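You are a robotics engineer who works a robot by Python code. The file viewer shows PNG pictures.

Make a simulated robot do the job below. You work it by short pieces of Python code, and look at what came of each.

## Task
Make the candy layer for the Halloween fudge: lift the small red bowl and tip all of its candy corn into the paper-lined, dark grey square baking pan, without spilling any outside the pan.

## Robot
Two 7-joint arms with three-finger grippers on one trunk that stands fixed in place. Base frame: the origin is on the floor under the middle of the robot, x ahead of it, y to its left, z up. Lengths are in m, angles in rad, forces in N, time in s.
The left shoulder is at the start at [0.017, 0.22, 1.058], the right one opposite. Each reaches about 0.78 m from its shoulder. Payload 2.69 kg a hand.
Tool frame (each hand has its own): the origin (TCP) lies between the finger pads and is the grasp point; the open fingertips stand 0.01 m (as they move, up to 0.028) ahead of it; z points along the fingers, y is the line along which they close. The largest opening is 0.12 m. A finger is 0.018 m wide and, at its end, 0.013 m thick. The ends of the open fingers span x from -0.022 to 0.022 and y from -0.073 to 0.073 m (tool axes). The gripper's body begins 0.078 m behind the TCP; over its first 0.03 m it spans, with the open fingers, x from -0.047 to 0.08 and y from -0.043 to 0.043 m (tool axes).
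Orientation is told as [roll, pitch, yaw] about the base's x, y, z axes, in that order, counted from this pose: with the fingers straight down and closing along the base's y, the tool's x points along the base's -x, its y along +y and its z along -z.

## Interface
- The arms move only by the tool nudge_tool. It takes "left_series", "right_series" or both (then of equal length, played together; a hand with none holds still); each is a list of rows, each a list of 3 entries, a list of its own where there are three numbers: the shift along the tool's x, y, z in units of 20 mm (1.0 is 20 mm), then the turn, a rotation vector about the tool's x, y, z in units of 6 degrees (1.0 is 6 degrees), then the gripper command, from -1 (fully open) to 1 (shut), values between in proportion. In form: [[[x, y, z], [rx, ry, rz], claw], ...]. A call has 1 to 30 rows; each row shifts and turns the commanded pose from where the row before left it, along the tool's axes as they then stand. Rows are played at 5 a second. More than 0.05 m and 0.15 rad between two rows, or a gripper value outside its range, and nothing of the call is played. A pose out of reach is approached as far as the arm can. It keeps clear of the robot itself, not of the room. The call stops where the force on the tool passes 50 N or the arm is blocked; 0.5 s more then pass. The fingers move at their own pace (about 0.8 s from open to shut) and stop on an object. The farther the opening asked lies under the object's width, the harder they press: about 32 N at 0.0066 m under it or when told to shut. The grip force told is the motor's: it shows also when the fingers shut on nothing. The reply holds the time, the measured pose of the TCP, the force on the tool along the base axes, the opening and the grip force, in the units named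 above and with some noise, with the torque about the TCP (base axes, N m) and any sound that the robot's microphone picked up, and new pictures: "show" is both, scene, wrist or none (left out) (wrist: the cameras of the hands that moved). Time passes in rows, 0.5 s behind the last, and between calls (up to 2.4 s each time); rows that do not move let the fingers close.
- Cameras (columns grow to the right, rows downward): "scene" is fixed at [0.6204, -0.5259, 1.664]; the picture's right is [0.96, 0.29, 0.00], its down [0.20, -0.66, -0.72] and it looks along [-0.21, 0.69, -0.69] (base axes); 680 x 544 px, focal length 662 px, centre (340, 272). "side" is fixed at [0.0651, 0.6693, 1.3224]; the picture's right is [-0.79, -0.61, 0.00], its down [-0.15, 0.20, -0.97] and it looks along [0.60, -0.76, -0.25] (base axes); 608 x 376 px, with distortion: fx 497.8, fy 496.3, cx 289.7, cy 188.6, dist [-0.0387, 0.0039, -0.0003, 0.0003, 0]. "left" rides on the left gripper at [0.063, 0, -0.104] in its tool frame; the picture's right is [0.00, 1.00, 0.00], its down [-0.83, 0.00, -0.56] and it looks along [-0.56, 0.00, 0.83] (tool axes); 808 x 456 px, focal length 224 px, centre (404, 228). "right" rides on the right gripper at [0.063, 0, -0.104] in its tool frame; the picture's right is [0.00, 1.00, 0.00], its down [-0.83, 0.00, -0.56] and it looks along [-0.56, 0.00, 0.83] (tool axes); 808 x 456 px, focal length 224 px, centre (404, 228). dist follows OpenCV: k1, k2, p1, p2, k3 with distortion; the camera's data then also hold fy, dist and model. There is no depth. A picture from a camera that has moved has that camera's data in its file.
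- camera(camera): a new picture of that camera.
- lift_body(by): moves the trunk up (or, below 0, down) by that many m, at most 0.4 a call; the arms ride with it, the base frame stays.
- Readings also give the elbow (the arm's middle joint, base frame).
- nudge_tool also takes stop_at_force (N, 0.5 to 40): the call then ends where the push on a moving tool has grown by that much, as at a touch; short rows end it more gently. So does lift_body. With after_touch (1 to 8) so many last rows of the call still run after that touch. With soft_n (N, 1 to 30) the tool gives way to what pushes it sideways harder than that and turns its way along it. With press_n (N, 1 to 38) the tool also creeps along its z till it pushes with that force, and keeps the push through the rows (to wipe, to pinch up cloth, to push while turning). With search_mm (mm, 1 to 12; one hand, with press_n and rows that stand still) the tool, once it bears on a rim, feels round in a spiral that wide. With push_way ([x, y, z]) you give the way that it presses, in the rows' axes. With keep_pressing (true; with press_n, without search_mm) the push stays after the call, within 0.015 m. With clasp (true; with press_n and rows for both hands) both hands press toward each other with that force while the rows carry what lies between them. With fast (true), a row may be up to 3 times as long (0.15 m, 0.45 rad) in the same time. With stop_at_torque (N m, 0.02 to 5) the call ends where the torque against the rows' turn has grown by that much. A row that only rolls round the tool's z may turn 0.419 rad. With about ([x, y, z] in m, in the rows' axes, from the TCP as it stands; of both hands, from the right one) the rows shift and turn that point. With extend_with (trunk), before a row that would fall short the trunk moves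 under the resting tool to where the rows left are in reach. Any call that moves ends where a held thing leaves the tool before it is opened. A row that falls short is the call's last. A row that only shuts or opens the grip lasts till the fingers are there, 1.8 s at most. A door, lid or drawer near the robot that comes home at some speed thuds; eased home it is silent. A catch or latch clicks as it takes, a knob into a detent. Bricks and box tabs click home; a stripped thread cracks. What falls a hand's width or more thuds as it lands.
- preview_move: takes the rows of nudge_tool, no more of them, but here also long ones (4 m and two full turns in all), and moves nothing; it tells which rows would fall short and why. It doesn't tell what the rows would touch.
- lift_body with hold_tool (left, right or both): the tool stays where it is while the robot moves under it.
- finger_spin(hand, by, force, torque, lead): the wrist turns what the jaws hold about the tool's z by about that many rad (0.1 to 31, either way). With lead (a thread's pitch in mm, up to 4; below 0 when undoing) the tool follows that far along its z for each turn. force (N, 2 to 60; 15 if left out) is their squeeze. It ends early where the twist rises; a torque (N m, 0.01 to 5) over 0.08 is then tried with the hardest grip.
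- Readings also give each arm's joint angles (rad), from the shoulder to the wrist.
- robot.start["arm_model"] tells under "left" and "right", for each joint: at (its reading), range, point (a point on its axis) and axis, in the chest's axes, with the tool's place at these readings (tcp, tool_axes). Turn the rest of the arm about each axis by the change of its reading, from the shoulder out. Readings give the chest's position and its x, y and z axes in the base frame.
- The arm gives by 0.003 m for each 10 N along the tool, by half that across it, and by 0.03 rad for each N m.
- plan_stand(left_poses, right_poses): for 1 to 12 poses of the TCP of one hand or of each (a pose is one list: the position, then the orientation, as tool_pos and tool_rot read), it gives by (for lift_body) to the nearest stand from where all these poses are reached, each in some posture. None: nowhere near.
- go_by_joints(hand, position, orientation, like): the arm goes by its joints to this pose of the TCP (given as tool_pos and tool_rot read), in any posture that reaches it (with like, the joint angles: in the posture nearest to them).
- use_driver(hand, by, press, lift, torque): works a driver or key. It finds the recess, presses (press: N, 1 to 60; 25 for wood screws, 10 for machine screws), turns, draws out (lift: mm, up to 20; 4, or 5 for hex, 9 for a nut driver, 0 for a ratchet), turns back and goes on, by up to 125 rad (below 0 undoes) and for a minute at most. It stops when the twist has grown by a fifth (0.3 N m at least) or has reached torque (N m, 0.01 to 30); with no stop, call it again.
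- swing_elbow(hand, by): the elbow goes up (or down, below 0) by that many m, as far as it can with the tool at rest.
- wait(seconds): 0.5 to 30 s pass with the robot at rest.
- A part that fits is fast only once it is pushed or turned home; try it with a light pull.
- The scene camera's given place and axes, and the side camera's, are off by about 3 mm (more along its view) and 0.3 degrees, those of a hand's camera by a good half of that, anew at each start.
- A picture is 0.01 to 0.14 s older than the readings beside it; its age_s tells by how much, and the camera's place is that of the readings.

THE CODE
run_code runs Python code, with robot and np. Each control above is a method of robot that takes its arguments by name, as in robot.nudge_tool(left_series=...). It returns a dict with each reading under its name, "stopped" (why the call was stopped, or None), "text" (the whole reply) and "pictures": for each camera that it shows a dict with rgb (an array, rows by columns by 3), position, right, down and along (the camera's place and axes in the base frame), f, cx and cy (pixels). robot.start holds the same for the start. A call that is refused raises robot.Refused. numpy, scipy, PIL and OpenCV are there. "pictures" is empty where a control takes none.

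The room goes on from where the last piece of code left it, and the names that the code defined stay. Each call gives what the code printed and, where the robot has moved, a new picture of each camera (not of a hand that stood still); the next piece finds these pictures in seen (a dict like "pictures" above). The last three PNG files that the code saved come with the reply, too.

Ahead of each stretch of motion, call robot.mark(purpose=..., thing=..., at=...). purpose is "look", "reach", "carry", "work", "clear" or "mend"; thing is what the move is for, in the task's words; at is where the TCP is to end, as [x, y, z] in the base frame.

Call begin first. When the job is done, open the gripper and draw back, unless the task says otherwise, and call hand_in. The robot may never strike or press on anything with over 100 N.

Request:
begin()

```text
The code runs in /workdir/runs/start0.
t: 0.0
left_tool_pos: [0.2951, 0.1774, 1.2107]
left_tool_rot: [0.002, 0.001, -0.001]
left_wrist_force: [-0.1, 0.0, 0.0]
left_wrist_torque: [-0.01, 0.02, -0.02]
left_grip_width: 0.12
left_finger_force: 0.0
left_joint angles: [2.96, 0.529, 1.178, 1.386, -0.635, -2.005, 0.867]
left_elbow: [0.1277, 0.3448, 1.2957]
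right_tool_pos: [0.2619, -0.1064, 1.2121]
right_tool_rot: [0.001, 0.001, 0.0]
right_wrist_force: [0.5, 0.1, 0.4]
right_wrist_torque: [-0.01, 0.01, -0.02]
right_grip_width: 0.1202
right_finger_force: 0.1
right_joint angles: [2.925, 0.417, 1.353, 1.431, -0.56, -1.962, 1.107]
right_elbow: [0.1411, -0.3118, 1.3065]
trunk travel left (down, up): [-0.42, 0.018]
chest position: [-0.0027, -0.0004, 1.062]
chest axes: [[0.9762, -0.0002, -0.217], [0.0002, 1.0, 0.0], [0.217, 0.0, 0.9762]]
at 0 s; pictures: scene, right, left, side
```

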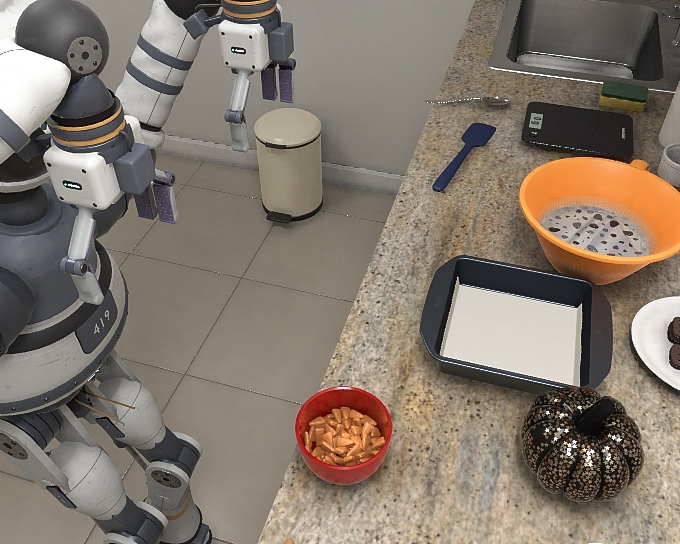

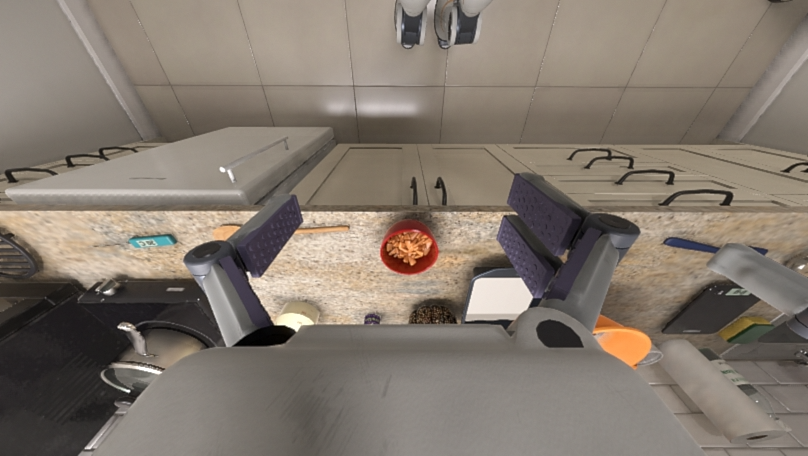

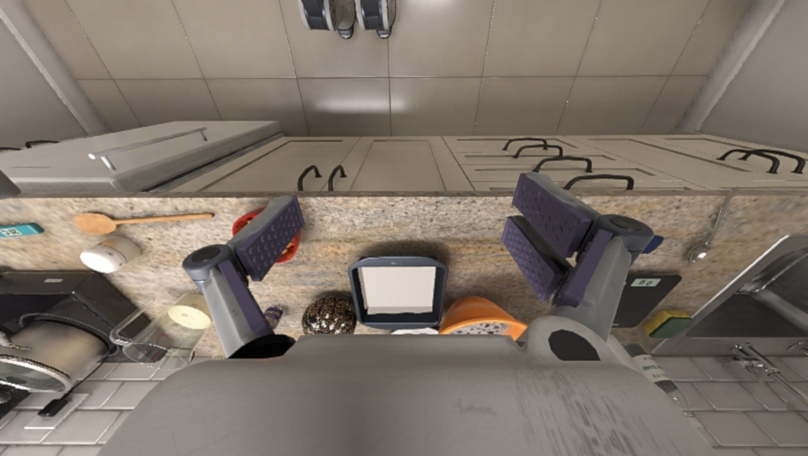

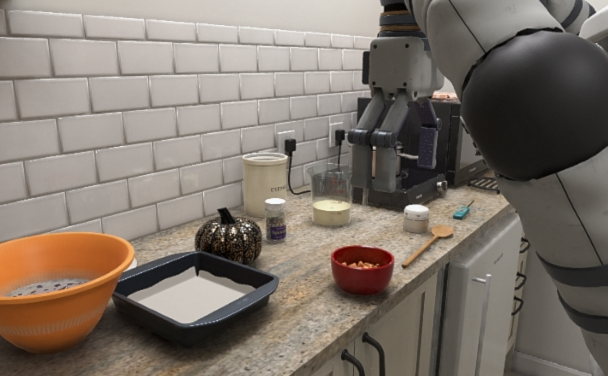

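```python
from PIL import Image
import cv2
S=robot.start
print(S.keys())
P=S['pictures']
for k,p in P.items():
    print(k,{a:(b if a!='rgb' else b.shape) for a,b in p.items()})
print(S['arm_model'])
def crop(p,box,s,name):
    im=Image.fromarray(p['rgb']).crop(box); im=im.resize((im.width*s,im.height*s),Image.BICUBIC); im.save(name)
crop(P['scene'],(280,370,410,500),7,'a.png')
crop(P['side'],(315,230,410,305),10,'b.png')
crop(P['right'],(370,205,450,285),10,'c.png')
```

```text
dict_keys(['stopped', 'text', 't', 'left_tool_pos', 'left_tool_rot', 'left_wrist_force', 'left_wrist_torque', 'left_grip_width', 'left_finger_force', 'left_joint angles', 'left_elbow', 'right_tool_pos', 'right_tool_rot', 'right_wrist_force', 'right_wrist_torque', 'right_grip_width', 'right_finger_force', 'right_joint angles', 'right_elbow', 'trunk travel left (down, up)', 'chest position', 'chest axes', 'pictures', 'arm_model'])
scene {'position': array([ 0.6204, -0.5259,  1.664 ]), 'right': array([0.9575, 0.2884, 0.    ]), 'down': array([ 0.2001, -0.6642, -0.7203]), 'along': array([-0.2078,  0.6897, -0.6937]), 'f': 661.8, 'cx': 340.0, 'cy': 272.0, 'age_s': 0.046, 'rgb': (544, 680, 3)}
right {'position': array([ 0.1971, -0.1052,  1.3152]), 'right': array([-0.0036,  1.    ,  0.0013]), 'down': array([0.8312, 0.0023, 0.556 ]), 'along': array([ 0.556 ,  0.003 , -0.8312]), 'f': 224.1, 'cx': 404.0, 'cy': 228.0, 'age_s': 0.043, 'rgb': (456, 808, 3)}
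left {'position': array([0.2307, 0.1773, 1.315 ]), 'right': array([0.0038, 1.    , 0.0021]), 'down': array([ 0.8313, -0.0042,  0.5559]), 'along': array([ 5.559e-01, -4.000e-04, -8.313e-01]), 'f': 224.1, 'cx': 404.0, 'cy': 228.0, 'age_s': 0.045, 'rgb': (456, 808, 3)}
side {'position': array([0.0651, 0.6693, 1.3224]), 'right': array([-0.7888, -0.6146,  0.    ]), 'down': array([-0.1527,  0.196 , -0.9686]), 'along': array([ 0.5953, -0.7641, -0.2484]), 'f': 497.8, 'cx': 289.7, 'cy': 188.6, 'fy': 496.3, 'dist': array([-0.0387,  0.0039, -0.0003,  0.0003,  0.    ]), 'model': 'radial', 'age_s': 0.029, 'rgb': (376, 608, 3)}
{'left': {'at': [2.96008, 0.52883, 1.1781, 1.38597, -0.63513, -2.00521, 0.86743], 'range': [[-1.15192, 2.96706], [-0.40143, 2.56563], [-2.56563, 2.56563], [0.03491, 2.51327], [-2.86234, 2.86234], [-2.00713, 2.00713], [-3.00197, 3.00197]], 'point': [[0.02, 0.1542, 0.0], [0.02, 0.2202, 0.0], [0.0336, 0.2643, 0.0742], [0.0785, 0.3446, 0.2583], [0.1218, 0.3033, 0.3263], [0.2098, 0.1769, 0.4247], [0.2218, 0.1769, 0.3711]], 'axis': [[0.0, -1.0, 0.0], [-0.9836, 0.0, 0.1806], [-0.1559, -0.5045, -0.8492], [0.8738, 0.3304, -0.3568], [-0.4814, 0.6913, -0.5388], [-0.7441, -0.6472, -0.1656], [-0.2176, 0.0004, 0.976]], 'slides': [False, False, False, False, False, False, False], 'tcp': [0.2577, 0.1768, 0.2096], 'tool_axes': [[-0.976, -0.0005, -0.2176], [-0.0004, 1.0, -0.0005], [0.2176, -0.0004, -0.976]]}, 'right': {'at': [2.92447, 0.41783, 1.35263, 1.43082, -0.56095, -1.96123, 1.10724], 'range': [[-1.15192, 2.96706], [-0.40143, 2.56563], [-2.56563, 2.56563], [0.03491, 2.51327], [-2.86234, 2.86234], [-2.00713, 2.00713], [-3.00197, 3.00197]], 'point': [[0.02, -0.1542, 0.0], [0.02, -0.2202, 0.0], [0.0372, -0.2557, 0.078], [0.0857, -0.3131, 0.2695], [0.1177, -0.2569, 0.3329], [0.1764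, -0.1058, 0.4173], [0.1884, -0.1058, 0.3636]], 'axis': [[0.0, -1.0, 0.0], [0.9765, 0.0, -0.2154], [0.1968, -0.4058, 0.8925], [-0.9345, 0.1979, 0.296], [0.3213, 0.8269, 0.4615], [0.8729, -0.4476, 0.1943], [0.2173, 0.0001, -0.9761]], 'slides': [False, False, False, False, False, False, False], 'tcp': [0.2243, -0.1057, 0.2021], 'tool_axes': [[-0.9761, 0.0005, -0.2173], [0.0004, 1.0, 0.0002], [0.2173, 0.0001, -0.9761]]}}
at 0 s; pictures: a.png, b.png, c.png
```

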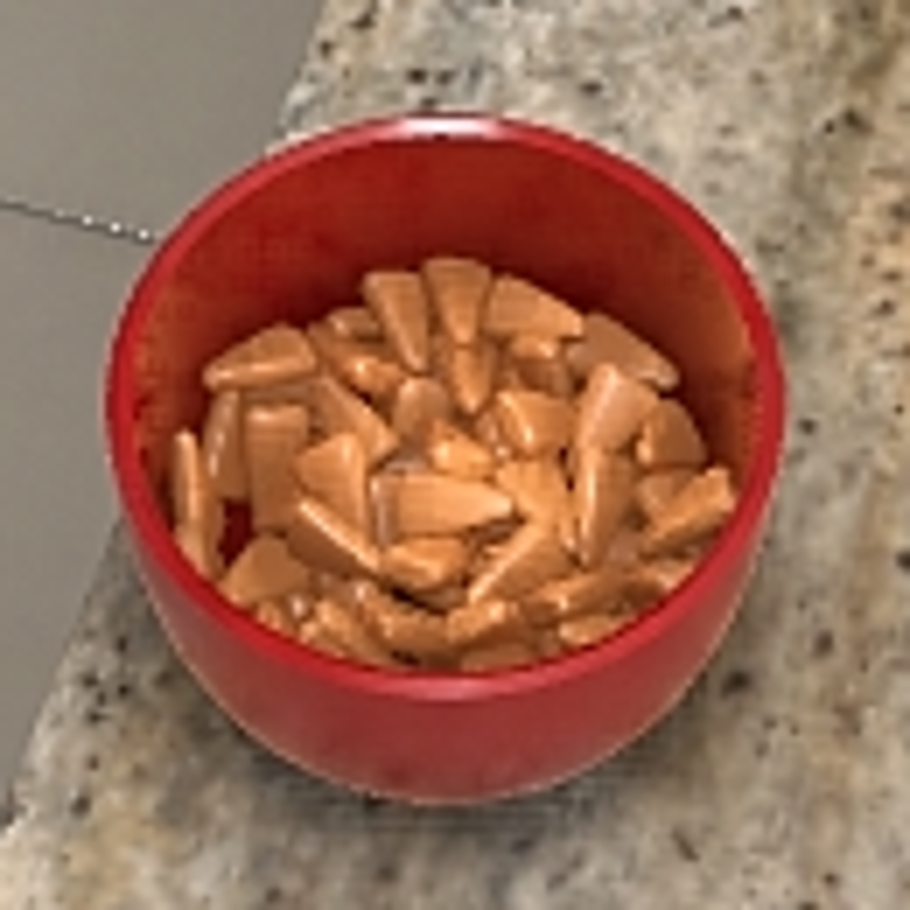

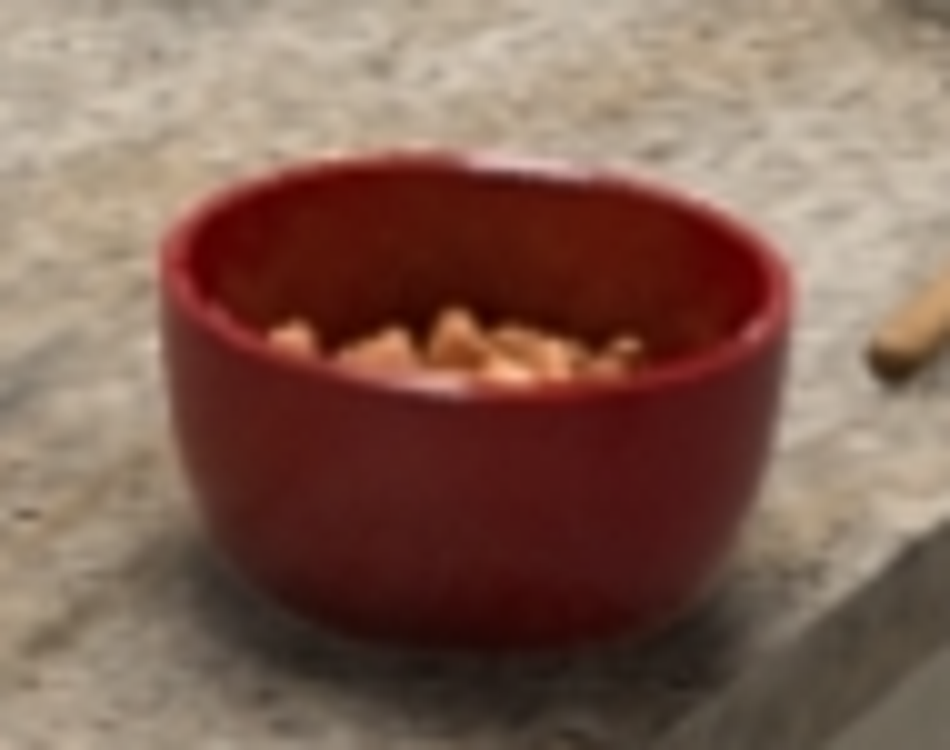

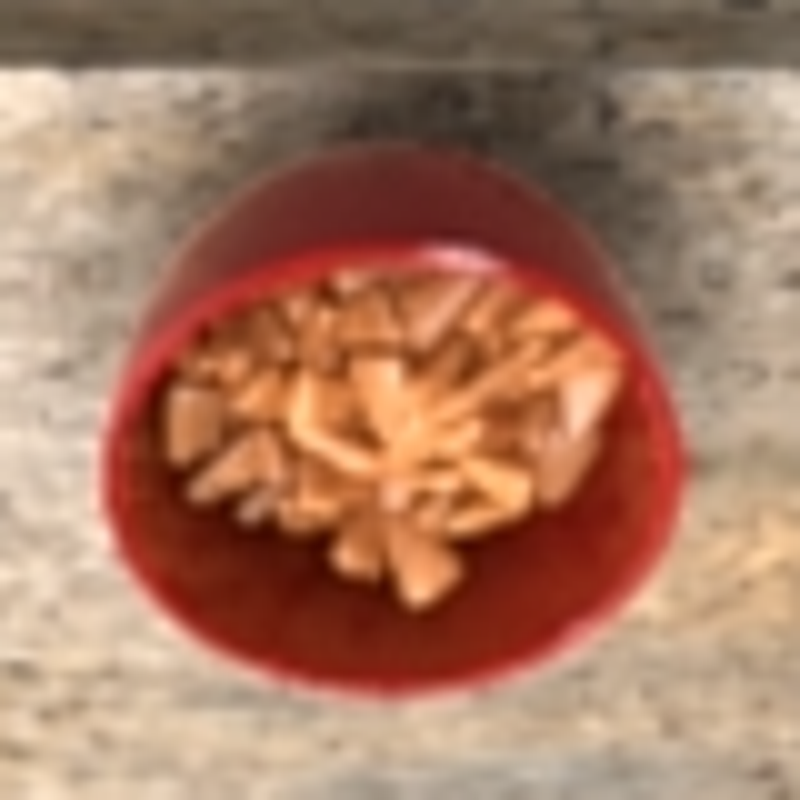

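```python
from scipy.optimize import least_squares
from scipy.spatial.transform import Rotation as Rot
def ray(p,u,v):
    x=(u-p['cx'])/p['f']; y=(v-p['cy'])/p.get('fy',p['f'])
    if 'dist' in p:
        K=np.array([[p['f'],0,p['cx']],[0,p['fy'],p['cy']],[0,0,1]])
        x,y=cv2.undistortPoints(np.array([[[u,v]]],float),K,p['dist'])[0,0]
    d=p['along']+x*p['right']+y*p['down']; return d/np.linalg.norm(d)
def proj(p,X):
    X=np.atleast_2d(X)-p['position']
    z=X@p['along']; x=X@p['right']/z; y=X@p['down']/z
    if 'dist' in p:
        k1,k2,p1,p2,k3=p['dist']; r2=x*x+y*y; s=1+k1*r2+k2*r2*r2
        x,y=x*s+2*p1*x*y+p2*(r2+2*x*x), y*s+p1*(r2+2*y*y)+2*p2*x*y
    return np.c_[p['cx']+p['f']*x,p['cy']+p.get('fy',p['f'])*y]
def onz(p,u,v,z):
    d=ray(p,u,v); return p['position']+d*(z-p['position'][2])/d[2]
def tri(obs):
    A=np.zeros((3,3));b=np.zeros(3)
    for p,u,v in obs:
        d=ray(p,u,v);M=np.eye(3)-np.outer(d,d);A+=M;b+=M@p['position']
    X=np.linalg.solve(A,b)
    return X,[np.round(proj(p,X)[0]-[u,v],1) for p,u,v in obs]
rim={'scene':[(280+u/7,370+v/7) for u,v in [(107,410),(450,113),(787,410),(450,702),(200,205),(690,205),(200,605),(690,610),(300,140),(600,145)]],
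'side':[(315+u/10,230+v/10) for u,v in [(160,265),(795,290),(450,150),(480,405),(300,170),(650,185),(300,370),(680,380)]],
'right':[(370+u/10,205+v/10) for u,v in [(100,480),(688,470),(390,700),(390,243),(200,640),(590,640),(200,305),(590,305)]]}
def res(q):
    r=[]
    for k,pts in rim.items():
        for u,v in pts:
            X=onz(P[k],u,v,q[2]); r.append(np.hypot(*(X[:2]-q[:2]))-q[3])
    return r
s=least_squares(res,[0.47,-0.1,0.98,0.05]);print(s.x,np.round(s.fun,4))
crop(P['scene'],(410,240,630,410),4,'a.png')
crop(P['side'],(100,240,290,355),5,'b.png')
crop(P['left'],(340,245,460,340),8,'c.png')
```

```text
[ 0.49195667 -0.09344705  0.96910063  0.0593212 ] [-0.0031  0.      0.0027  0.0003 -0.0025  0.0016 -0.0025  0.0016 -0.0011
  0.0013 -0.0042  0.0025  0.0035  0.0028 -0.0027  0.002  -0.0015  0.0013
 -0.0008  0.0003 -0.0005  0.0011 -0.0021 -0.0001 -0.0002  0.    ]
at 0 s; pictures: a.png, b.png, c.png
```

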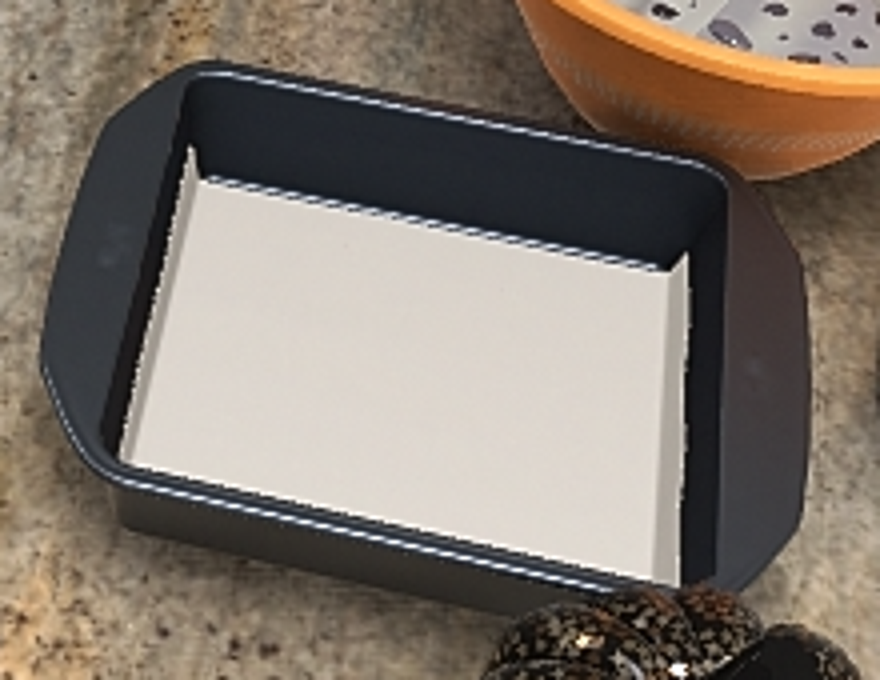

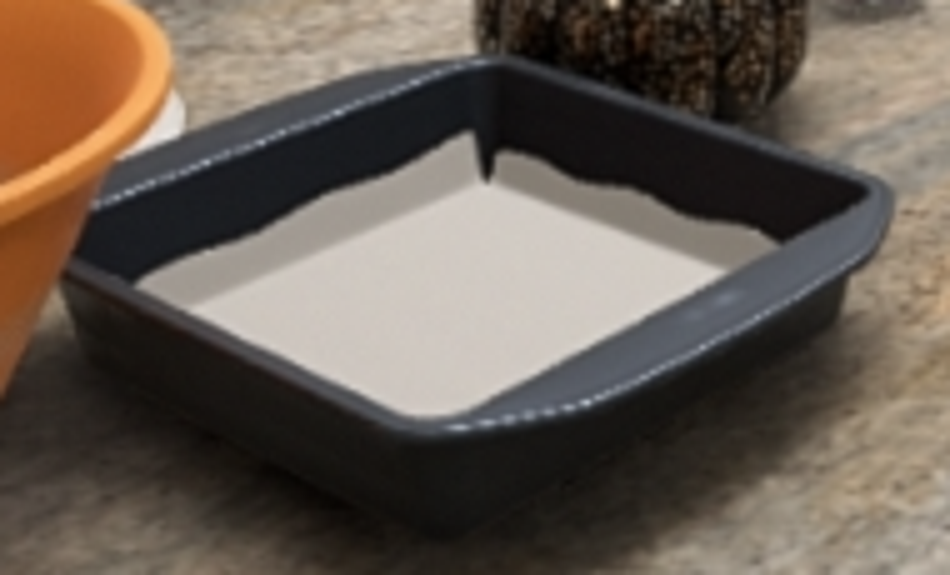

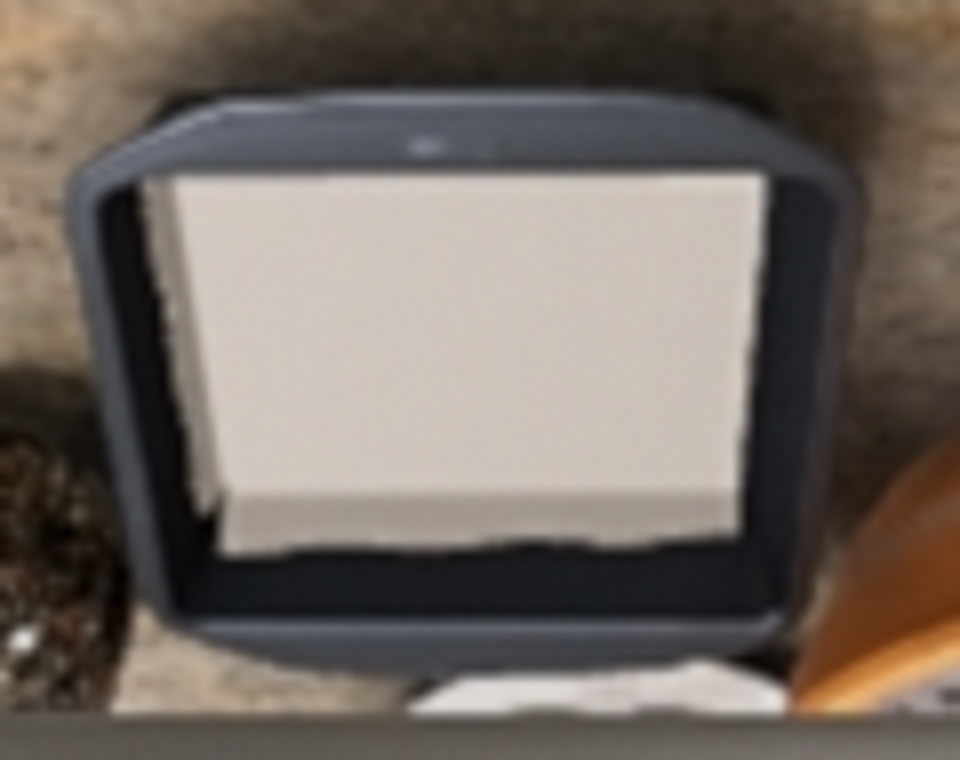

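```python
sc,sd,L,Rr=P['scene'],P['side'],P['left'],P['right']
a=lambda u,v:(sc,410+u/4,240+v/4); b=lambda u,v:(sd,100+u/5,240+v/5); c=lambda u,v:(L,340+u/8,245+v/8)
print('near-left',tri([a(185,75),b(425,425),c(842,180)]))
print('near-right',tri([a(95,470),b(880,190),c(95,180)]))
print('far-right',tri([b(490,65),c(175,618)]))
print('far-left',tri([a(728,175),c(785,615)]))
print('floor far-right',tri([b(487,182),c(225,492)]))
print('floor far-left',tri([a(668,272),c(742,492)]))
print('spoon end',tri([(sd,404,266),(Rr,349,228),(L,214,215)]))
print('spatula',tri([(sc,437,189),(Rr,665,241)]))
print('pumpkin stem',tri([(sc,608,403),(sd,223,209)]))
for u,v in [(400,190),(350,315),(260,540)]: print('edge',onz(sc,u,v,0.905))
for u,v in [(330,212),(480,212)]: print('edge',onz(Rr,u,v,0.905))
for u,v in [(330,197),(480,197)]: print('edge',onz(L,u,v,0.905))
# colander rim
rimc={'scene':[(519,195),(590,157),(620,264),(540,230),(680,250)],'side':[(134,252),(70,232),(0,243),(0,303),(80,291)]}
def res2(q):
    return [np.hypot(*(onz(P[k],u,v,q[2])[:2]-q[:2]))-q[3] for k,pts in rimc.items() for u,v in pts]
print('colander',least_squares(res2,[0.7,0.4,1.0,0.12]).x)
for k in rim:
    for z in (0.965,0.97,0.975):
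        s=least_squares(lambda q:[np.hypot(*(onz(P[k],u,v,z)[:2]-q[:2]))-q[2] for u,v in rim[k]],[.49,-.09,.06]);print(k,z,s.x.round(4),np.abs(s.fun).max().round(4))
crop(sc,(20,100,200,320),4,'a.png')
crop(sd,(330,0,470,220),4,'b.png')
```

```text
near-left (array([0.57370657, 0.26242658, 0.95711401]), [array([-0.4, -1.8]), array([-1.5,  1.3]), array([-1.9, -0.1])])
near-right (array([0.57650925, 0.05763688, 0.95447823]), [array([-1.3, -1.5]), array([-2.1,  1.5]), array([-2.1,  0.4])])
far-right (array([0.76321404, 0.06498818, 0.96147431]), [array([-0.4, -0.6]), array([-0.1, -0.6])])
far-left (array([0.78211857, 0.26894957, 0.95074612]), [array([-0.2,  0.2]), array([0.1, 0.1])])
floor far-right (array([0.75548288, 0.07642862, 0.91827394]), [array([-0.4, -0.7]), array([-0.1, -0.6])])
floor far-left (array([0.77189894, 0.25730737, 0.90731759]), [array([ 0.5, -0.7]), array([-0.3, -0.4])])
spoon end (array([ 0.46430408, -0.22048347,  0.91399926]), [array([-1.3,  0.4]), array([ 0.7, -0.6]), array([-2.4, -0.1])])
spatula (array([0.50459941, 0.49420826, 0.90744503]), [array([-0.1,  0.7]), array([0.8, 0.3])])
pumpkin stem (array([ 0.78210167, -0.01929486,  1.02979709]), [array([-4.5,  2.7]), array([-2.3, -1.6])])
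edge [0.43734067 0.47631671 0.905     ]
edge [0.43556451 0.14126253 0.905     ]
edge [ 0.43360337 -0.22868568  0.905     ]
edge [ 0.43147333 -0.25932006  0.905     ]
edge [0.43057208 0.05595253 0.905     ]
edge [0.42902586 0.02842442 0.905     ]
edge [0.4304822  0.33060183 0.905     ]
colander [0.77717285 0.35846413 1.03439543 0.1317059 ]
scene 0.965 [ 0.4939 -0.0901  0.0595] 0.0005
scene 0.97 [ 0.4948 -0.0932  0.059 ] 0.0005
scene 0.975 [ 0.4957 -0.0963  0.0586] 0.0005
side 0.965 [ 0.4942 -0.1042  0.0604] 0.003
side 0.97 [ 0.4882 -0.0933  0.0596] 0.003
side 0.975 [ 0.4822 -0.0825  0.0587] 0.003
right 0.965 [ 0.4947 -0.0926  0.0597] 0.0008
right 0.97 [ 0.4905 -0.0928  0.0589] 0.0008
right 0.975 [ 0.4862 -0.093   0.058 ] 0.0008
at 0 s; pictures: a.png, b.png
```

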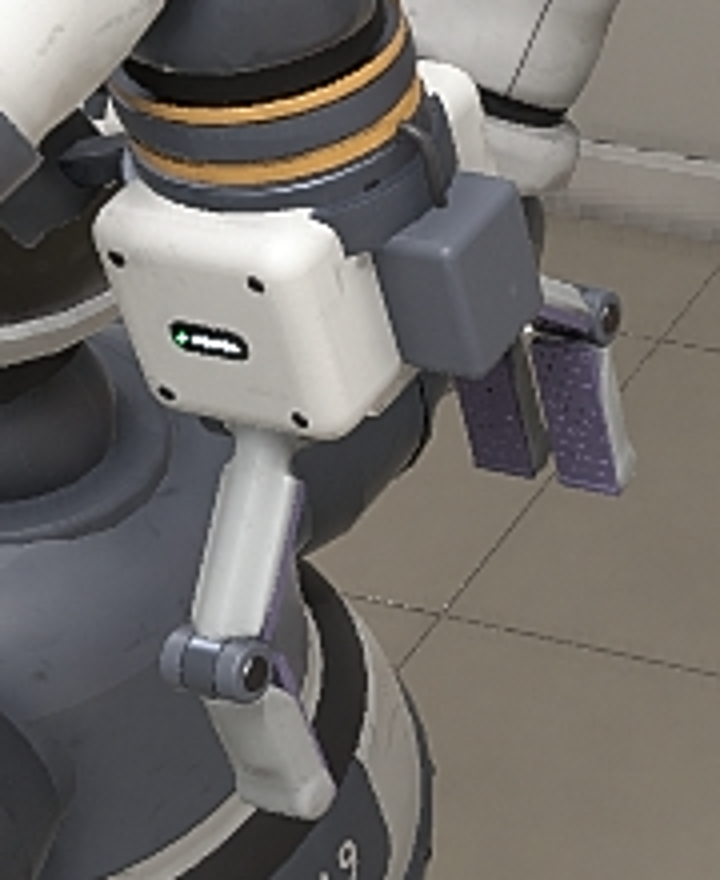

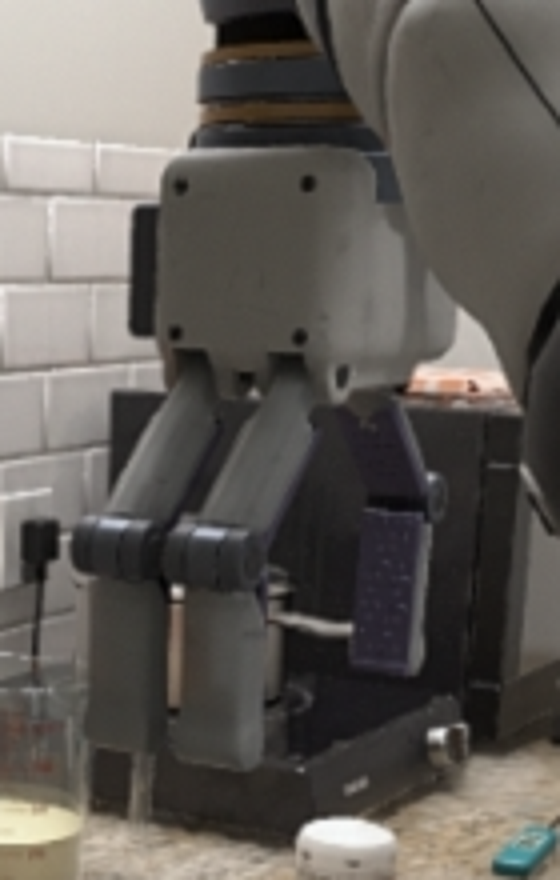

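```python
def overlay(p,box,s,curves,name,pts=()):
    im=Image.fromarray(p['rgb']).crop(box); im=np.array(im.resize((im.width*s,im.height*s),Image.BICUBIC))
    for C in curves:
        uv=(proj(p,C)-box[:2])*s
        cv2.polylines(im,[uv.round().astype(np.int32)],False,(0,255,0),1,cv2.LINE_AA)
    for X in pts:
        uv=(proj(p,X)[0]-box[:2])*s; cv2.circle(im,tuple(uv.round().astype(int).tolist()),4,(0,255,255),1)
    Image.fromarray(im).save(name)
th=np.linspace(0,2*np.pi,73)
def circ(x,y,z,r): return np.c_[x+r*np.cos(th),y+r*np.sin(th),np.full_like(th,z)]
# visual hull radius by height from red silhouettes
def mask(p,box,s):
    im=Image.fromarray(p['rgb']).crop(box); im=np.array(im.resize((im.width*s,im.height*s),Image.BICUBIC)).astype(float)
    m=((im[...,0]+3)/(im[...,1]+3)>1.6).astype(np.uint8)
    cs,_=cv2.findContours(m,cv2.RETR_EXTERNAL,cv2.CHAIN_APPROX_NONE); return cv2.convexHull(max(cs,key=cv2.contourArea))
cen={'scene':(0.4944,-0.092),'side':(0.4906,-0.0977),'right':(0.4922,-0.0927)}
for k,box in [('scene',(280,370,410,500)),('side',(315,230,400,305)),('right',(370,205,450,285))]:
    h=mask(P[k],box,8); out=[]
    for z in np.arange(0.968,0.895,-0.006):
        rr=0
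        for r in np.arange(0.005,0.066,0.00025):
            uv=(proj(P[k],circ(*cen[k],z,r))-box[:2])*8
            if min(cv2.pointPolygonTest(h,(float(u),float(v)),False) for u,v in uv)<0: break
            rr=r
        out.append((round(z,3),round(rr,4)))
    print(k,[(float(a),float(b)) for a,b in out])
rimc['left']=[(440,328),(527,327),(480,320)]
rimc['right']=[(651,345),(620,329),(625,366)]
s=least_squares(res2,[0.7,0.4,1.0,0.12]);print(s.x,s.fun.round(3))
col=s.x
pan=np.array([[0.575,0.263,0.954],[0.577,0.058,0.954],[0.782,0.06,0.954],[0.78,0.266,0.954],[0.575,0.263,0.954]])
cur=[circ(*col),pan,circ(0.493,-0.093,0.968,0.059)]
overlay(sc,(280,120,680,520),2,cur,'a.png');overlay(sd,(0,180,420,376),3,cur,'b.png');overlay(L,(220,190,560,350),3,cur,'c.png')
```

```text
scene [(0.968, 0.0578), (0.962, 0.0588), (0.956, 0.058), (0.95, 0.0573), (0.944, 0.056), (0.938, 0.0548), (0.932, 0.0535), (0.926, 0.0523), (0.92, 0.0503), (0.914, 0.0473), (0.908, 0.0443), (0.902, 0.041), (0.896, 0.0378)]
side [(0.968, 0.0553), (0.962, 0.0573), (0.956, 0.0563), (0.95, 0.0555), (0.944, 0.0545), (0.938, 0.0535), (0.932, 0.0525), (0.926, 0.0505), (0.92, 0.0485), (0.914, 0.0455), (0.908, 0.0393), (0.902, 0.0275), (0.896, 0.0153)]
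right [(0.968, 0.0575), (0.962, 0.0583), (0.956, 0.0575), (0.95, 0.0563), (0.944, 0.055), (0.938, 0.0538), (0.932, 0.0525), (0.926, 0.0508), (0.92, 0.0488), (0.914, 0.0463), (0.908, 0.0428), (0.902, 0.0393), (0.896, 0.0358)]
[0.77610869 0.35452088 1.03354495 0.13053801] [-0.003  0.005 -0.002 -0.009 -0.003 -0.     0.004  0.005  0.002  0.005
  0.01   0.001 -0.003  0.004 -0.002 -0.012]
at 0 s; pictures: a.png, b.png, c.png
```

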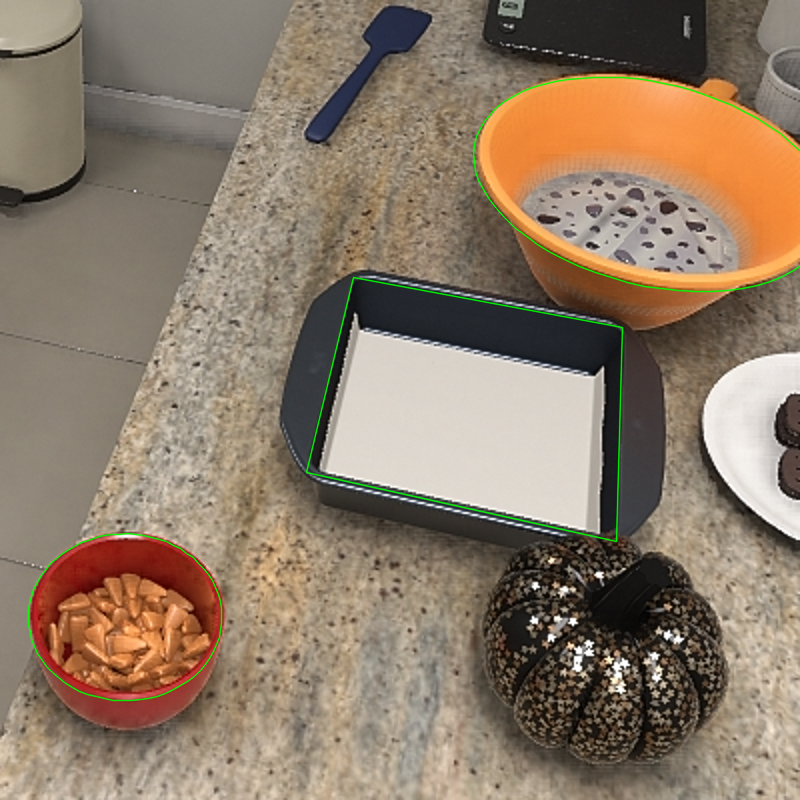

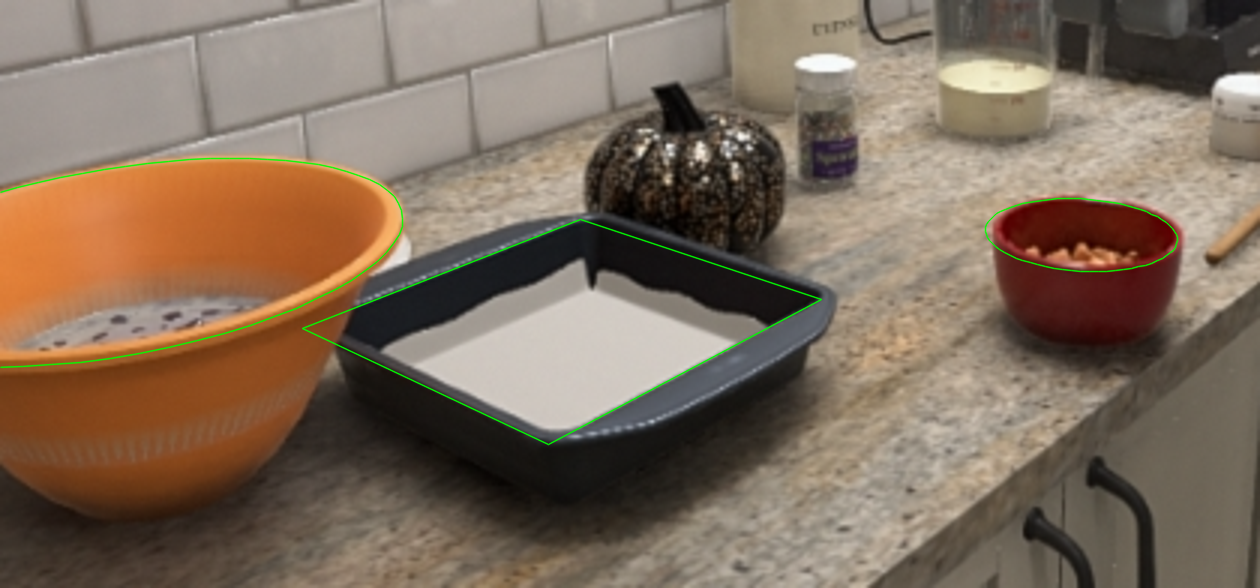

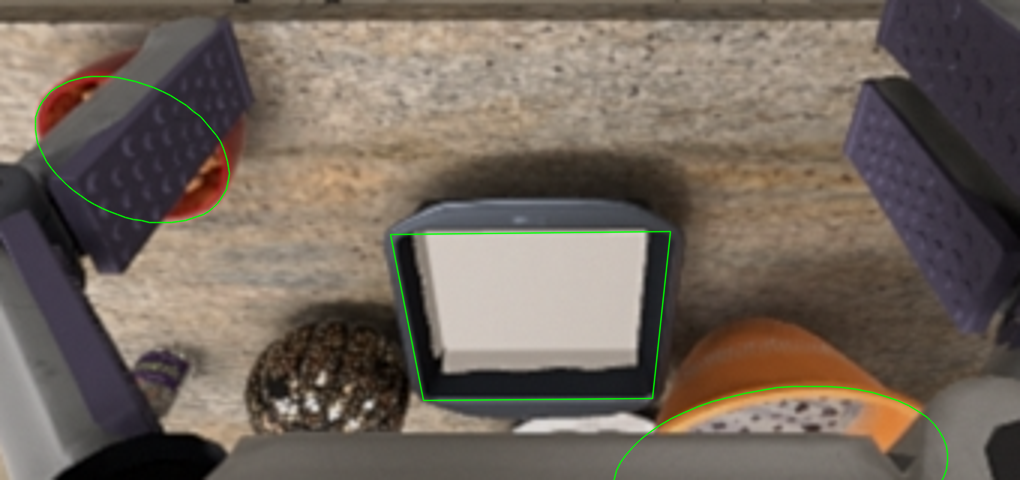

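```python
BC=np.array([0.493,-0.093,0.968]);RB=0.0585;ZC=0.905
def wallhit(p,u,v,c):
    for z in np.arange(0.968,0.9,-0.0005):
        X=onz(p,u,v,z); r=np.hypot(*(X[:2]-c))
        if r>0.0548-0.19*(0.968-z) and (X[:2]-c)@ray(p,u,v)[:2]>0: return round(z,4),round(np.degrees(np.arctan2(X[1]-c[1],X[0]-c[0])))
for u,v in [(205,375),(285,325),(350,308),(390,272),(455,258),(510,278),(600,315),(675,380)]:
    print(wallhit(sc,280+u/7,370+v/7,np.array(cen['scene'])),end=' ')
print()
a=lambda u,v:(sc,280+u/7,370+v/7); b=lambda u,v:(sd,315+u/10,230+v/10); c=lambda u,v:(Rr,370+u/10,205+v/10)
print(tri([a(720,475),c(420,595)]),tri([a(455,265),c(590,400)]),tri([a(300,503),c(300,385)]),tri([a(378,565),c(360,465)]),tri([a(605,372),c(522,490)]),sep='\n')
R0=np.diag([-1.,1,-1])
def rpy2R(r): return Rot.from_euler('xyz',r).as_matrix()@R0
def R2rpy(R): return Rot.from_matrix(R@R0.T).as_euler('xyz')
D=np.radians;U=np.array([0,0,1.])
def az(d): return np.array([np.cos(D(d)),np.sin(D(d)),0])
def grasp(thg,beta,gam=10,depth=0.018,zt=0.025):
    r=az(thg);t=az(thg-90)
    y=r*np.cos(D(gam))-U*np.sin(D(gam));w=U*np.cos(D(gam))+r*np.sin(D(gam))
    z=t*np.sin(D(beta))-w*np.cos(D(beta));x=np.cross(y,z)
    tip=BC+r*(RB-0.003)-w*depth+t*0.012
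    return tip-z*zt,np.c_[x,y,z]
def pour(pg,Rg,thg,phi,psi,alpha,lip):
    d0=az(thg-phi);lip0=BC+RB*d0
    Q=Rot.from_rotvec(U*D(psi-(thg-phi))).as_matrix()@Rot.from_rotvec(np.cross(U,d0)*D(alpha)).as_matrix()
    return np.array(lip)+Q@(pg-lip0),Q@Rg
sh=np.array([0.017,0.22,1.058])
for beta in (35,45,55):
  for phi in (120,150,180):
    for psi in (-45,-70):
        pg,Rg=grasp(70,beta);o=[]
        for al,lz in ((45,1.0),(70,0.985),(100,0.975),(125,0.975)):
            p,R=pour(pg,Rg,70,phi,psi,al,[0.66,0.155,lz]);W=p-R[:,2]*0.2205
            o.append(f"{np.linalg.norm(W-sh):.3f}")
        print(beta,phi,psi,o,'end tcp',p.round(3),'W',W.round(3))
pg,Rg=grasp(70,45);print(pg,pg-Rg[:,2]*.22)
print(robot.plan_stand(left_poses=[[0.66,0.16,1.05,0,0,0]])['text'])
print(robot.plan_stand(left_poses=[[0.58,0.16,1.05,0,0,0]])['text'])
```

```text
(np.float64(0.9385), 169) (np.float64(0.9315), 145) (np.float64(0.928), 129) (np.float64(0.9345), 119) (np.float64(0.937), 104) (np.float64(0.9335), 92) (np.float64(0.9335), 70) (np.float64(0.9345), 47) 
(array([ 0.54133562, -0.08424295,  0.9481598 ]), [array([-1. ,  1.2]), array([0.7, 0.6])])
(array([ 0.48485627, -0.05230206,  0.94762643]), [array([ 0.3, -0.4]), array([-0.3, -0.2])])
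(array([ 0.47463968, -0.11251996,  0.95576378]), [array([ 0.5, -0.5]), array([-0.3, -0.3])])
(array([ 0.49350596, -0.10753387,  0.94992935]), [array([ 5.3, -6.3]), array([-3.9, -2.8])])
(array([ 0.51586069, -0.06351669,  0.94099859]), [array([-0.3,  0.3]), array([0.2, 0.2])])
35 120 -45 ['0.673', '0.754', '0.835', '0.878'] end tcp [0.731 0.151 1.046] W [ 0.859 -0.028  1.047]
35 120 -70 ['0.683', '0.728', '0.779', '0.810'] end tcp [0.722 0.122 1.046] W [ 0.763 -0.095  1.047]
35 150 -45 ['0.631', '0.714', '0.794', '0.835'] end tcp [0.724 0.128 1.062] W [ 0.797 -0.078  1.034]
35 150 -70 ['0.617', '0.664', '0.717', '0.748'] end tcp [0.706 0.104 1.062] W [ 0.686 -0.114  1.034]
35 180 -45 ['0.620', '0.692', '0.758', '0.787'] end tcp [0.706 0.106 1.067] W [ 0.732 -0.1    0.991]
35 180 -70 ['0.573', '0.618', '0.664', '0.687'] end tcp [0.681 0.091 1.067] W [ 0.618 -0.106  0.991]
45 120 -45 ['0.633', '0.720', '0.810', '0.862'] end tcp [0.729 0.15  1.05 ] W [ 0.839 -0.038  1.083]
45 120 -70 ['0.652', '0.698', '0.754', '0.790'] end tcp [0.72  0.122 1.05 ] W [ 0.741 -0.095  1.083]
45 150 -45 ['0.589', '0.675', '0.761', '0.809'] end tcp [0.72  0.127 1.065] W [ 0.764 -0.089  1.06 ]
45 150 -70 ['0.575', '0.624', '0.680', '0.715'] end tcp [0.703 0.104 1.065] W [ 0.652 -0.11   1.06 ]
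45 180 -45 ['0.586', '0.655', '0.720', '0.751'] end tcp [0.702 0.105 1.069] W [ 0.692 -0.105  1.003]
45 180 -70 ['0.532', '0.576', '0.621', '0.646'] end tcp [0.677 0.092 1.069] W [ 0.579 -0.094  1.003]
55 120 -45 ['0.593', '0.683', '0.781', '0.843'] end tcp [0.726 0.15  1.053] W [ 0.816 -0.041  1.119]
55 120 -70 ['0.620', '0.668', '0.727', '0.769'] end tcp [0.718 0.122 1.053] W [ 0.719 -0.088  1.119]
55 150 -45 ['0.547', '0.634', '0.725', '0.779'] end tcp [0.717 0.127 1.067] W [ 0.73  -0.093  1.086]
55 150 -70 ['0.535', '0.584', '0.643', '0.682'] end tcp [0.699 0.105 1.067] W [ 0.619 -0.099  1.086]
55 180 -45 ['0.551', '0.616', '0.680', '0.713'] end tcp [0.698 0.105 1.07 ] W [ 0.651 -0.104  1.016]
55 180 -70 ['0.493', '0.534', '0.578', '0.605'] end tcp [0.673 0.094 1.07 ] W [ 0.543 -0.076  1.016]
[ 0.50662771 -0.03895778  0.96768257] [0.36968494 0.03963228 1.1208827 ]
by: None
by: None
at 0 s; pictures: scene, side
```

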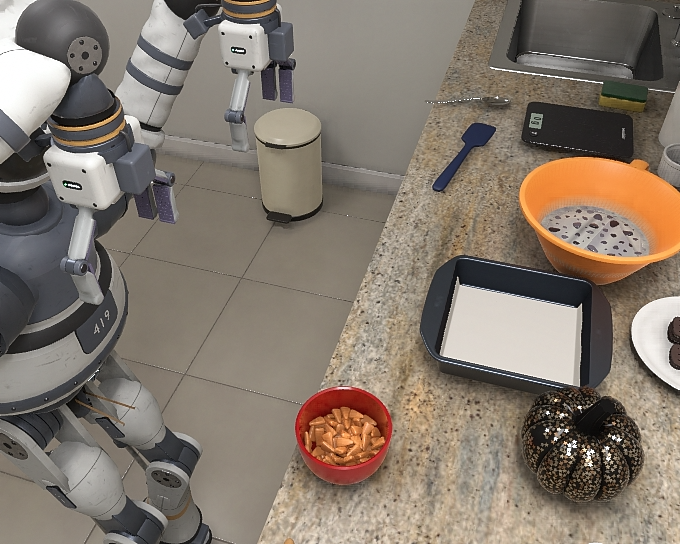

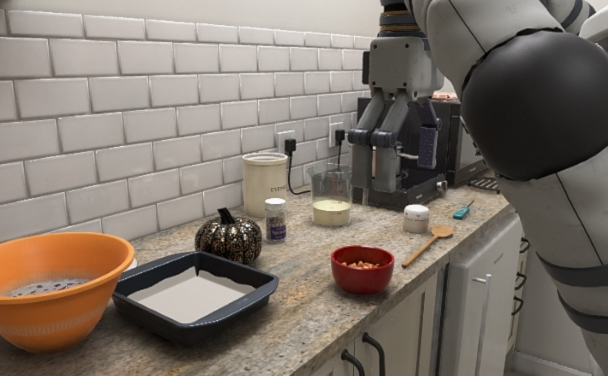

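```python
AM=S['arm_model']['left']
pts=np.array(AM['point']);print(np.linalg.norm(pts[3]-pts[1]),np.linalg.norm(pts[5]-pts[3]),np.linalg.norm(pts[5]-AM['tcp']))
def grasp(thg,beta,sg,gam=10,depth=0.018,zt=0.025,fw=0.012):
    r=az(thg);t=az(thg-90*sg)
    y=r*np.cos(D(gam))-U*np.sin(D(gam));w=U*np.cos(D(gam))+r*np.sin(D(gam))
    z=t*np.sin(D(beta))-w*np.cos(D(beta));x=np.cross(y,z)
    tip=BC+r*(RB-0.003)-w*depth+t*fw
    return tip-z*zt,np.c_[x,y,z]
prof=[(0,0.0585),(0.018,0.056),(0.036,0.0525),(0.048,0.0485),(0.056,0.044),(0.063,0.034)]
BP=np.vstack([circ(0,0,-d,r)[::2] for d,r in prof])
def pour(pg,Rg,thg,sg,phi,psi,alpha,lip):
    a0=thg-sg*phi;d0=az(a0);lip0=BC+RB*d0
    Q=Rot.from_rotvec(U*D(psi-a0)).as_matrix()@Rot.from_rotvec(np.cross(U,d0)*D(alpha)).as_matrix()
    return np.array(lip)+Q@(pg-lip0),Q@Rg,np.array(lip)+(BP+BC-lip0)@Q.T
from scipy.spatial import cKDTree
colP=np.vstack([circ(col[0],col[1],z,np.interp(z,[0.905,0.95,1.034],[0.06,0.095,0.132])) for z in np.arange(0.905,1.04,0.008)])
pumP=np.vstack([circ(0.765,-0.025,z,r) for z,r in [(0.93,0.075),(0.95,0.08),(0.97,0.076),(0.99,0.06),(1.0,0.04),(1.035,0.025)]])
panP=np.vstack([np.linspace(pan[i],pan[i+1],50) for i in range(4)]+[np.linspace([0.548,0.09,0.956],[0.548,0.23,0.956],30)])
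T={k:cKDTree(v) for k,v in dict(col=colP,pum=pumP,pan=panP).items()}
PC=np.array([0.678,0.162,0])
for sg in (1,-1):
 for beta in (40,45,50,55):
  thg=70 if sg==1 else -110
  pg,Rg=grasp(thg,beta,sg);best=[]
  for phi in range(100,181,10):
    for psi in range(80,181,10):
        ds=[];cl=[]
        for al,lz,off in ((45,1.0,-0.0),(70,0.98,0),(100,0.972,0),(122,0.972,0.005)):
            lip=PC+[-0.01,0,lz]+az(-sg*psi)*off
            p,R,B=pour(pg,Rg,thg,sg,phi,-sg*psi,al,lip);W=p-R[:,2]*0.2205
            ds.append(np.linalg.norm(W-sh));cl.append([T[k].query(B)[0].min() for k in T])
        if W[2]>1.01: best.append((max(ds),phi,-sg*psi,np.round(ds,3),np.min(cl,0).round(3),W.round(3)))
  best.sort(key=lambda x:x[0])
  print(sg,beta)
  for b_ in best[:4]: print('  ',b_[1:])
for u,v in [(165,420),(170,370),(230,330),(290,295),(340,275),(470,285),(560,305),(620,360),(190,495),(245,520)]:
    print(wallhit(Rr,370+u/10,205+v/10,np.array(cen['right'])),end=' ')
```

```text
0.2926029733273399 0.2702812239131679 0.22036884988582212
1 40
   (170, -100, array([0.555, 0.542, 0.543, 0.553]), array([0.003, 0.089, 0.039]), array([ 0.5  , -0.048,  1.025]))
   (170, -110, array([0.56 , 0.525, 0.506, 0.508]), array([0.002, 0.084, 0.038]), array([ 0.466, -0.016,  1.025]))
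   (170, -120, array([0.568, 0.514, 0.474, 0.467]), array([0.004, 0.082, 0.039]), array([0.439, 0.022, 1.025]))
   (160, -100, array([0.581, 0.566, 0.566, 0.576]), array([0.003, 0.089, 0.039]), array([ 0.519, -0.062,  1.043]))
1 45
   (180, -100, array([0.514, 0.503, 0.505, 0.515]), array([0.003, 0.089, 0.039]), array([ 0.472, -0.016,  1.01 ]))
   (180, -110, array([0.519, 0.487, 0.471, 0.474]), array([0.002, 0.084, 0.038]), array([0.444, 0.02 , 1.01 ]))
   (180, -120, array([0.529, 0.479, 0.443, 0.439]), array([0.004, 0.082, 0.039]), array([0.423, 0.061, 1.01 ]))
   (170, -100, array([0.538, 0.524, 0.524, 0.534]), array([0.003, 0.089, 0.039]), array([ 0.487, -0.033,  1.033]))
1 50
   (180, -100, array([0.498, 0.486, 0.487, 0.497]), array([0.003, 0.089, 0.039]), array([4.610e-01, 1.000e-03, 1.016e+00]))
   (180, -110, array([0.505, 0.474, 0.456, 0.458]), array([0.002, 0.084, 0.038]), array([0.436, 0.039, 1.016]))
   (180, -120, array([0.518, 0.47 , 0.433, 0.426]), array([0.004, 0.082, 0.039]), array([0.418, 0.081, 1.016]))
   (170, -100, array([0.522, 0.508, 0.507, 0.516]), array([0.003, 0.089, 0.039]), array([ 0.474, -0.018,  1.041]))
1 55
   (180, -100, array([0.483, 0.471, 0.471, 0.48 ]), array([0.003, 0.089, 0.039]), array([0.451, 0.018, 1.023]))
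   (180, -110, array([0.493, 0.463, 0.444, 0.444]), array([0.002, 0.084, 0.038]), array([0.429, 0.058, 1.023]))
   (170, -100, array([0.508, 0.493, 0.49 , 0.498]), array([0.003, 0.089, 0.039]), array([ 4.64e-01, -1.00e-03,  1.05e+00]))
   (180, -120, array([0.51 , 0.463, 0.426, 0.416]), array([0.004, 0.082, 0.039]), array([0.415, 0.101, 1.023]))
-1 40
   (170, 90, array([0.555, 0.541, 0.542, 0.553]), array([0.024, 0.051, 0.042]), array([0.539, 0.398, 1.025]))
   (170, 100, array([0.56 , 0.525, 0.505, 0.508]), array([0.02, 0.05, 0.04]), array([0.5  , 0.372, 1.025]))
   (170, 110, array([0.569, 0.514, 0.473, 0.466]), array([0.018, 0.051, 0.039]), array([0.466, 0.34 , 1.025]))
   (160, 90, array([0.581, 0.566, 0.565, 0.575]), array([0.024, 0.051, 0.042]), array([0.56 , 0.409, 1.043]))
-1 45
   (180, 90, array([0.514, 0.502, 0.504, 0.515]), array([0.024, 0.051, 0.042]), array([0.506, 0.372, 1.01 ]))
   (180, 100, array([0.519, 0.487, 0.47 , 0.474]), array([0.02, 0.05, 0.04]), array([0.472, 0.34 , 1.01 ]))
   (180, 110, array([0.529, 0.479, 0.443, 0.438]), array([0.018, 0.051, 0.039]), array([0.444, 0.304, 1.01 ]))
   (170, 90, array([0.538, 0.524, 0.523, 0.533]), array([0.024, 0.051, 0.042]), array([0.523, 0.386, 1.033]))
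-1 50
   (180, 90, array([0.498, 0.486, 0.486, 0.496]), array([0.024, 0.051, 0.042]), array([0.492, 0.357, 1.016]))
   (180, 100, array([0.505, 0.474, 0.456, 0.458]), array([0.02, 0.05, 0.04]), array([0.461, 0.323, 1.016]))
   (180, 110, array([0.518, 0.47 , 0.433, 0.426]), array([0.018, 0.051, 0.039]), array([0.436, 0.285, 1.016]))
   (170, 90, array([0.522, 0.508, 0.506, 0.515]), array([0.024, 0.051, 0.042]), array([0.508, 0.373, 1.041]))
-1 55
   (180, 90, array([0.483, 0.471, 0.47 , 0.479]), array([0.024, 0.051, 0.042]), array([0.479, 0.341, 1.023]))
   (180, 100, array([0.493, 0.463, 0.444, 0.443]), array([0.02, 0.05, 0.04]), array([0.451, 0.306, 1.023]))
   (170, 90, array([0.508, 0.493, 0.49 , 0.498]), array([0.024, 0.051, 0.042]), array([0.495, 0.358, 1.05 ]))
   (180, 110, array([0.51 , 0.463, 0.425, 0.416]), array([0.018, 0.051, 0.039]), array([0.429, 0.266, 1.023]))
(np.float64(0.9375), -82) (np.float64(0.93), -91) None None None None None (np.float64(0.9375), 101) (np.float64(0.9415), -61) (np.float64(0.9355), -41)
at 0 s; pictures: none, as the robot has not moved
```

```python
from scipy.interpolate import PchipInterpolator as PC_
from scipy.spatial.transform import Slerp
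THG,BETA,PHI=70,45,170
pg,Rg=grasp(THG,BETA,1,depth=0.019,zt=0.026)
def rows_of(p,R,poses,claw):
    rows=[];cl=np.broadcast_to(claw,(len(poses),))
    for (q,Q),c_ in zip(poses,cl):
        rows.append([(R.T@(q-p)/0.02).tolist(),(Rot.from_matrix(R.T@Q).as_rotvec()/D(6)).tolist(),float(c_)]);p,R=q,Q
    return rows
def cur(r): return np.array(r['left_tool_pos']),rpy2R(r['left_tool_rot'])
# alpha, psi, lip
keys=[(0,-100,0.50,-0.13,1.05),(8,-100,0.57,0.02,1.05),(28,-102,0.622,0.105,1.018),(45,-104,0.636,0.128,0.993),(60,-104,0.642,0.14,0.977),(75,-104,0.645,0.152,0.965),(90,-104,0.65,0.165,0.96),(105,-104,0.655,0.18,0.96),(122,-104,0.66,0.19,0.965)]
HP=np.array([[x,y,z] for x in np.linspace(-.06,.08,8) for y in np.linspace(-.05,.05,5) for z in np.linspace(-.078,-.16,5)]+[[x,y,z] for x in(-.022,.022) for y in (-.025,.025) for z in np.linspace(.028,-.078,8)])
poses=[(pg+[-0.015,0.012,0.06],Rg),(pg,Rg)]
for al,ps,*lip in keys:
    p,R,B=pour(pg,Rg,THG,1,PHI,ps,al,lip);W=p-R[:,2]*.2204;H=p+HP@R.T
    print(al,p.round(3),'wrist',W.round(3),round(np.linalg.norm(W-sh),3),'bowl',[round(T[k].query(B)[0].min(),3).item() for k in T],'low',B[:,2].min().round(3),'hand',[round(T[k].query(H)[0].min(),3).item() for k in T],H[:,2].min().round(3))
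    poses.append((p,R))
print('hand low at grasp',(pg+HP@Rg.T)[:,2].min(),T['pan'].query(pg+HP@Rg.T)[0].min())
p0,Rc=cur(S)
r=robot.preview_move(left_series=rows_of(p0,Rc,poses+poses[-2:0:-1][1::2]+[poses[1]],-1));print(r['text'])
```

```text
0 [ 0.523 -0.018  1.049] wrist [0.386 0.061 1.203] 0.427 bowl [0.314, 0.138, 0.109] low 0.987 hand [0.279, 0.144, 0.093] 1.01
8 [0.593 0.131 1.065] wrist [0.452 0.188 1.225] 0.467 bowl [0.151, 0.097, 0.037] low 0.991 hand [0.126, 0.146, 0.078] 1.029
28 [0.646 0.203 1.071] wrist [0.496 0.21  1.232] 0.509 bowl [0.051, 0.108, 0.038] low 0.974 hand [0.037, 0.165, 0.095] 1.03
45 [0.659 0.206 1.073] wrist [0.497 0.173 1.22 ] 0.509 bowl [0.028, 0.107, 0.044] low 0.964 hand [0.031, 0.164, 0.096] 1.03
60 [0.659 0.195 1.076] wrist [0.489 0.128 1.199] 0.501 bowl [0.023, 0.108, 0.046] low 0.962 hand [0.045, 0.158, 0.098] 1.033
75 [0.656 0.18  1.075] wrist [0.479 0.086 1.167] 0.493 bowl [0.025, 0.112, 0.041] low 0.961 hand [0.061, 0.151, 0.093] 1.037
90 [0.653 0.165 1.074] wrist [0.472 0.052 1.128] 0.49 bowl [0.026, 0.115, 0.041] low 0.96 hand [0.067, 0.128, 0.089] 1.043
105 [0.651 0.151 1.07 ] wrist [0.468 0.03  1.083] 0.49 bowl [0.026, 0.118, 0.043] low 0.96 hand [0.074, 0.112, 0.061] 1.015
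122 [0.649 0.131 1.062] wrist [0.466 0.013 1.026] 0.495 bowl [0.029, 0.113, 0.048] low 0.965 hand [0.088, 0.1, 0.025] 0.968
hand low at grasp 0.9282347064834143 0.09125356317555394
every row is in reach
at 0 s; pictures: scene, side
```

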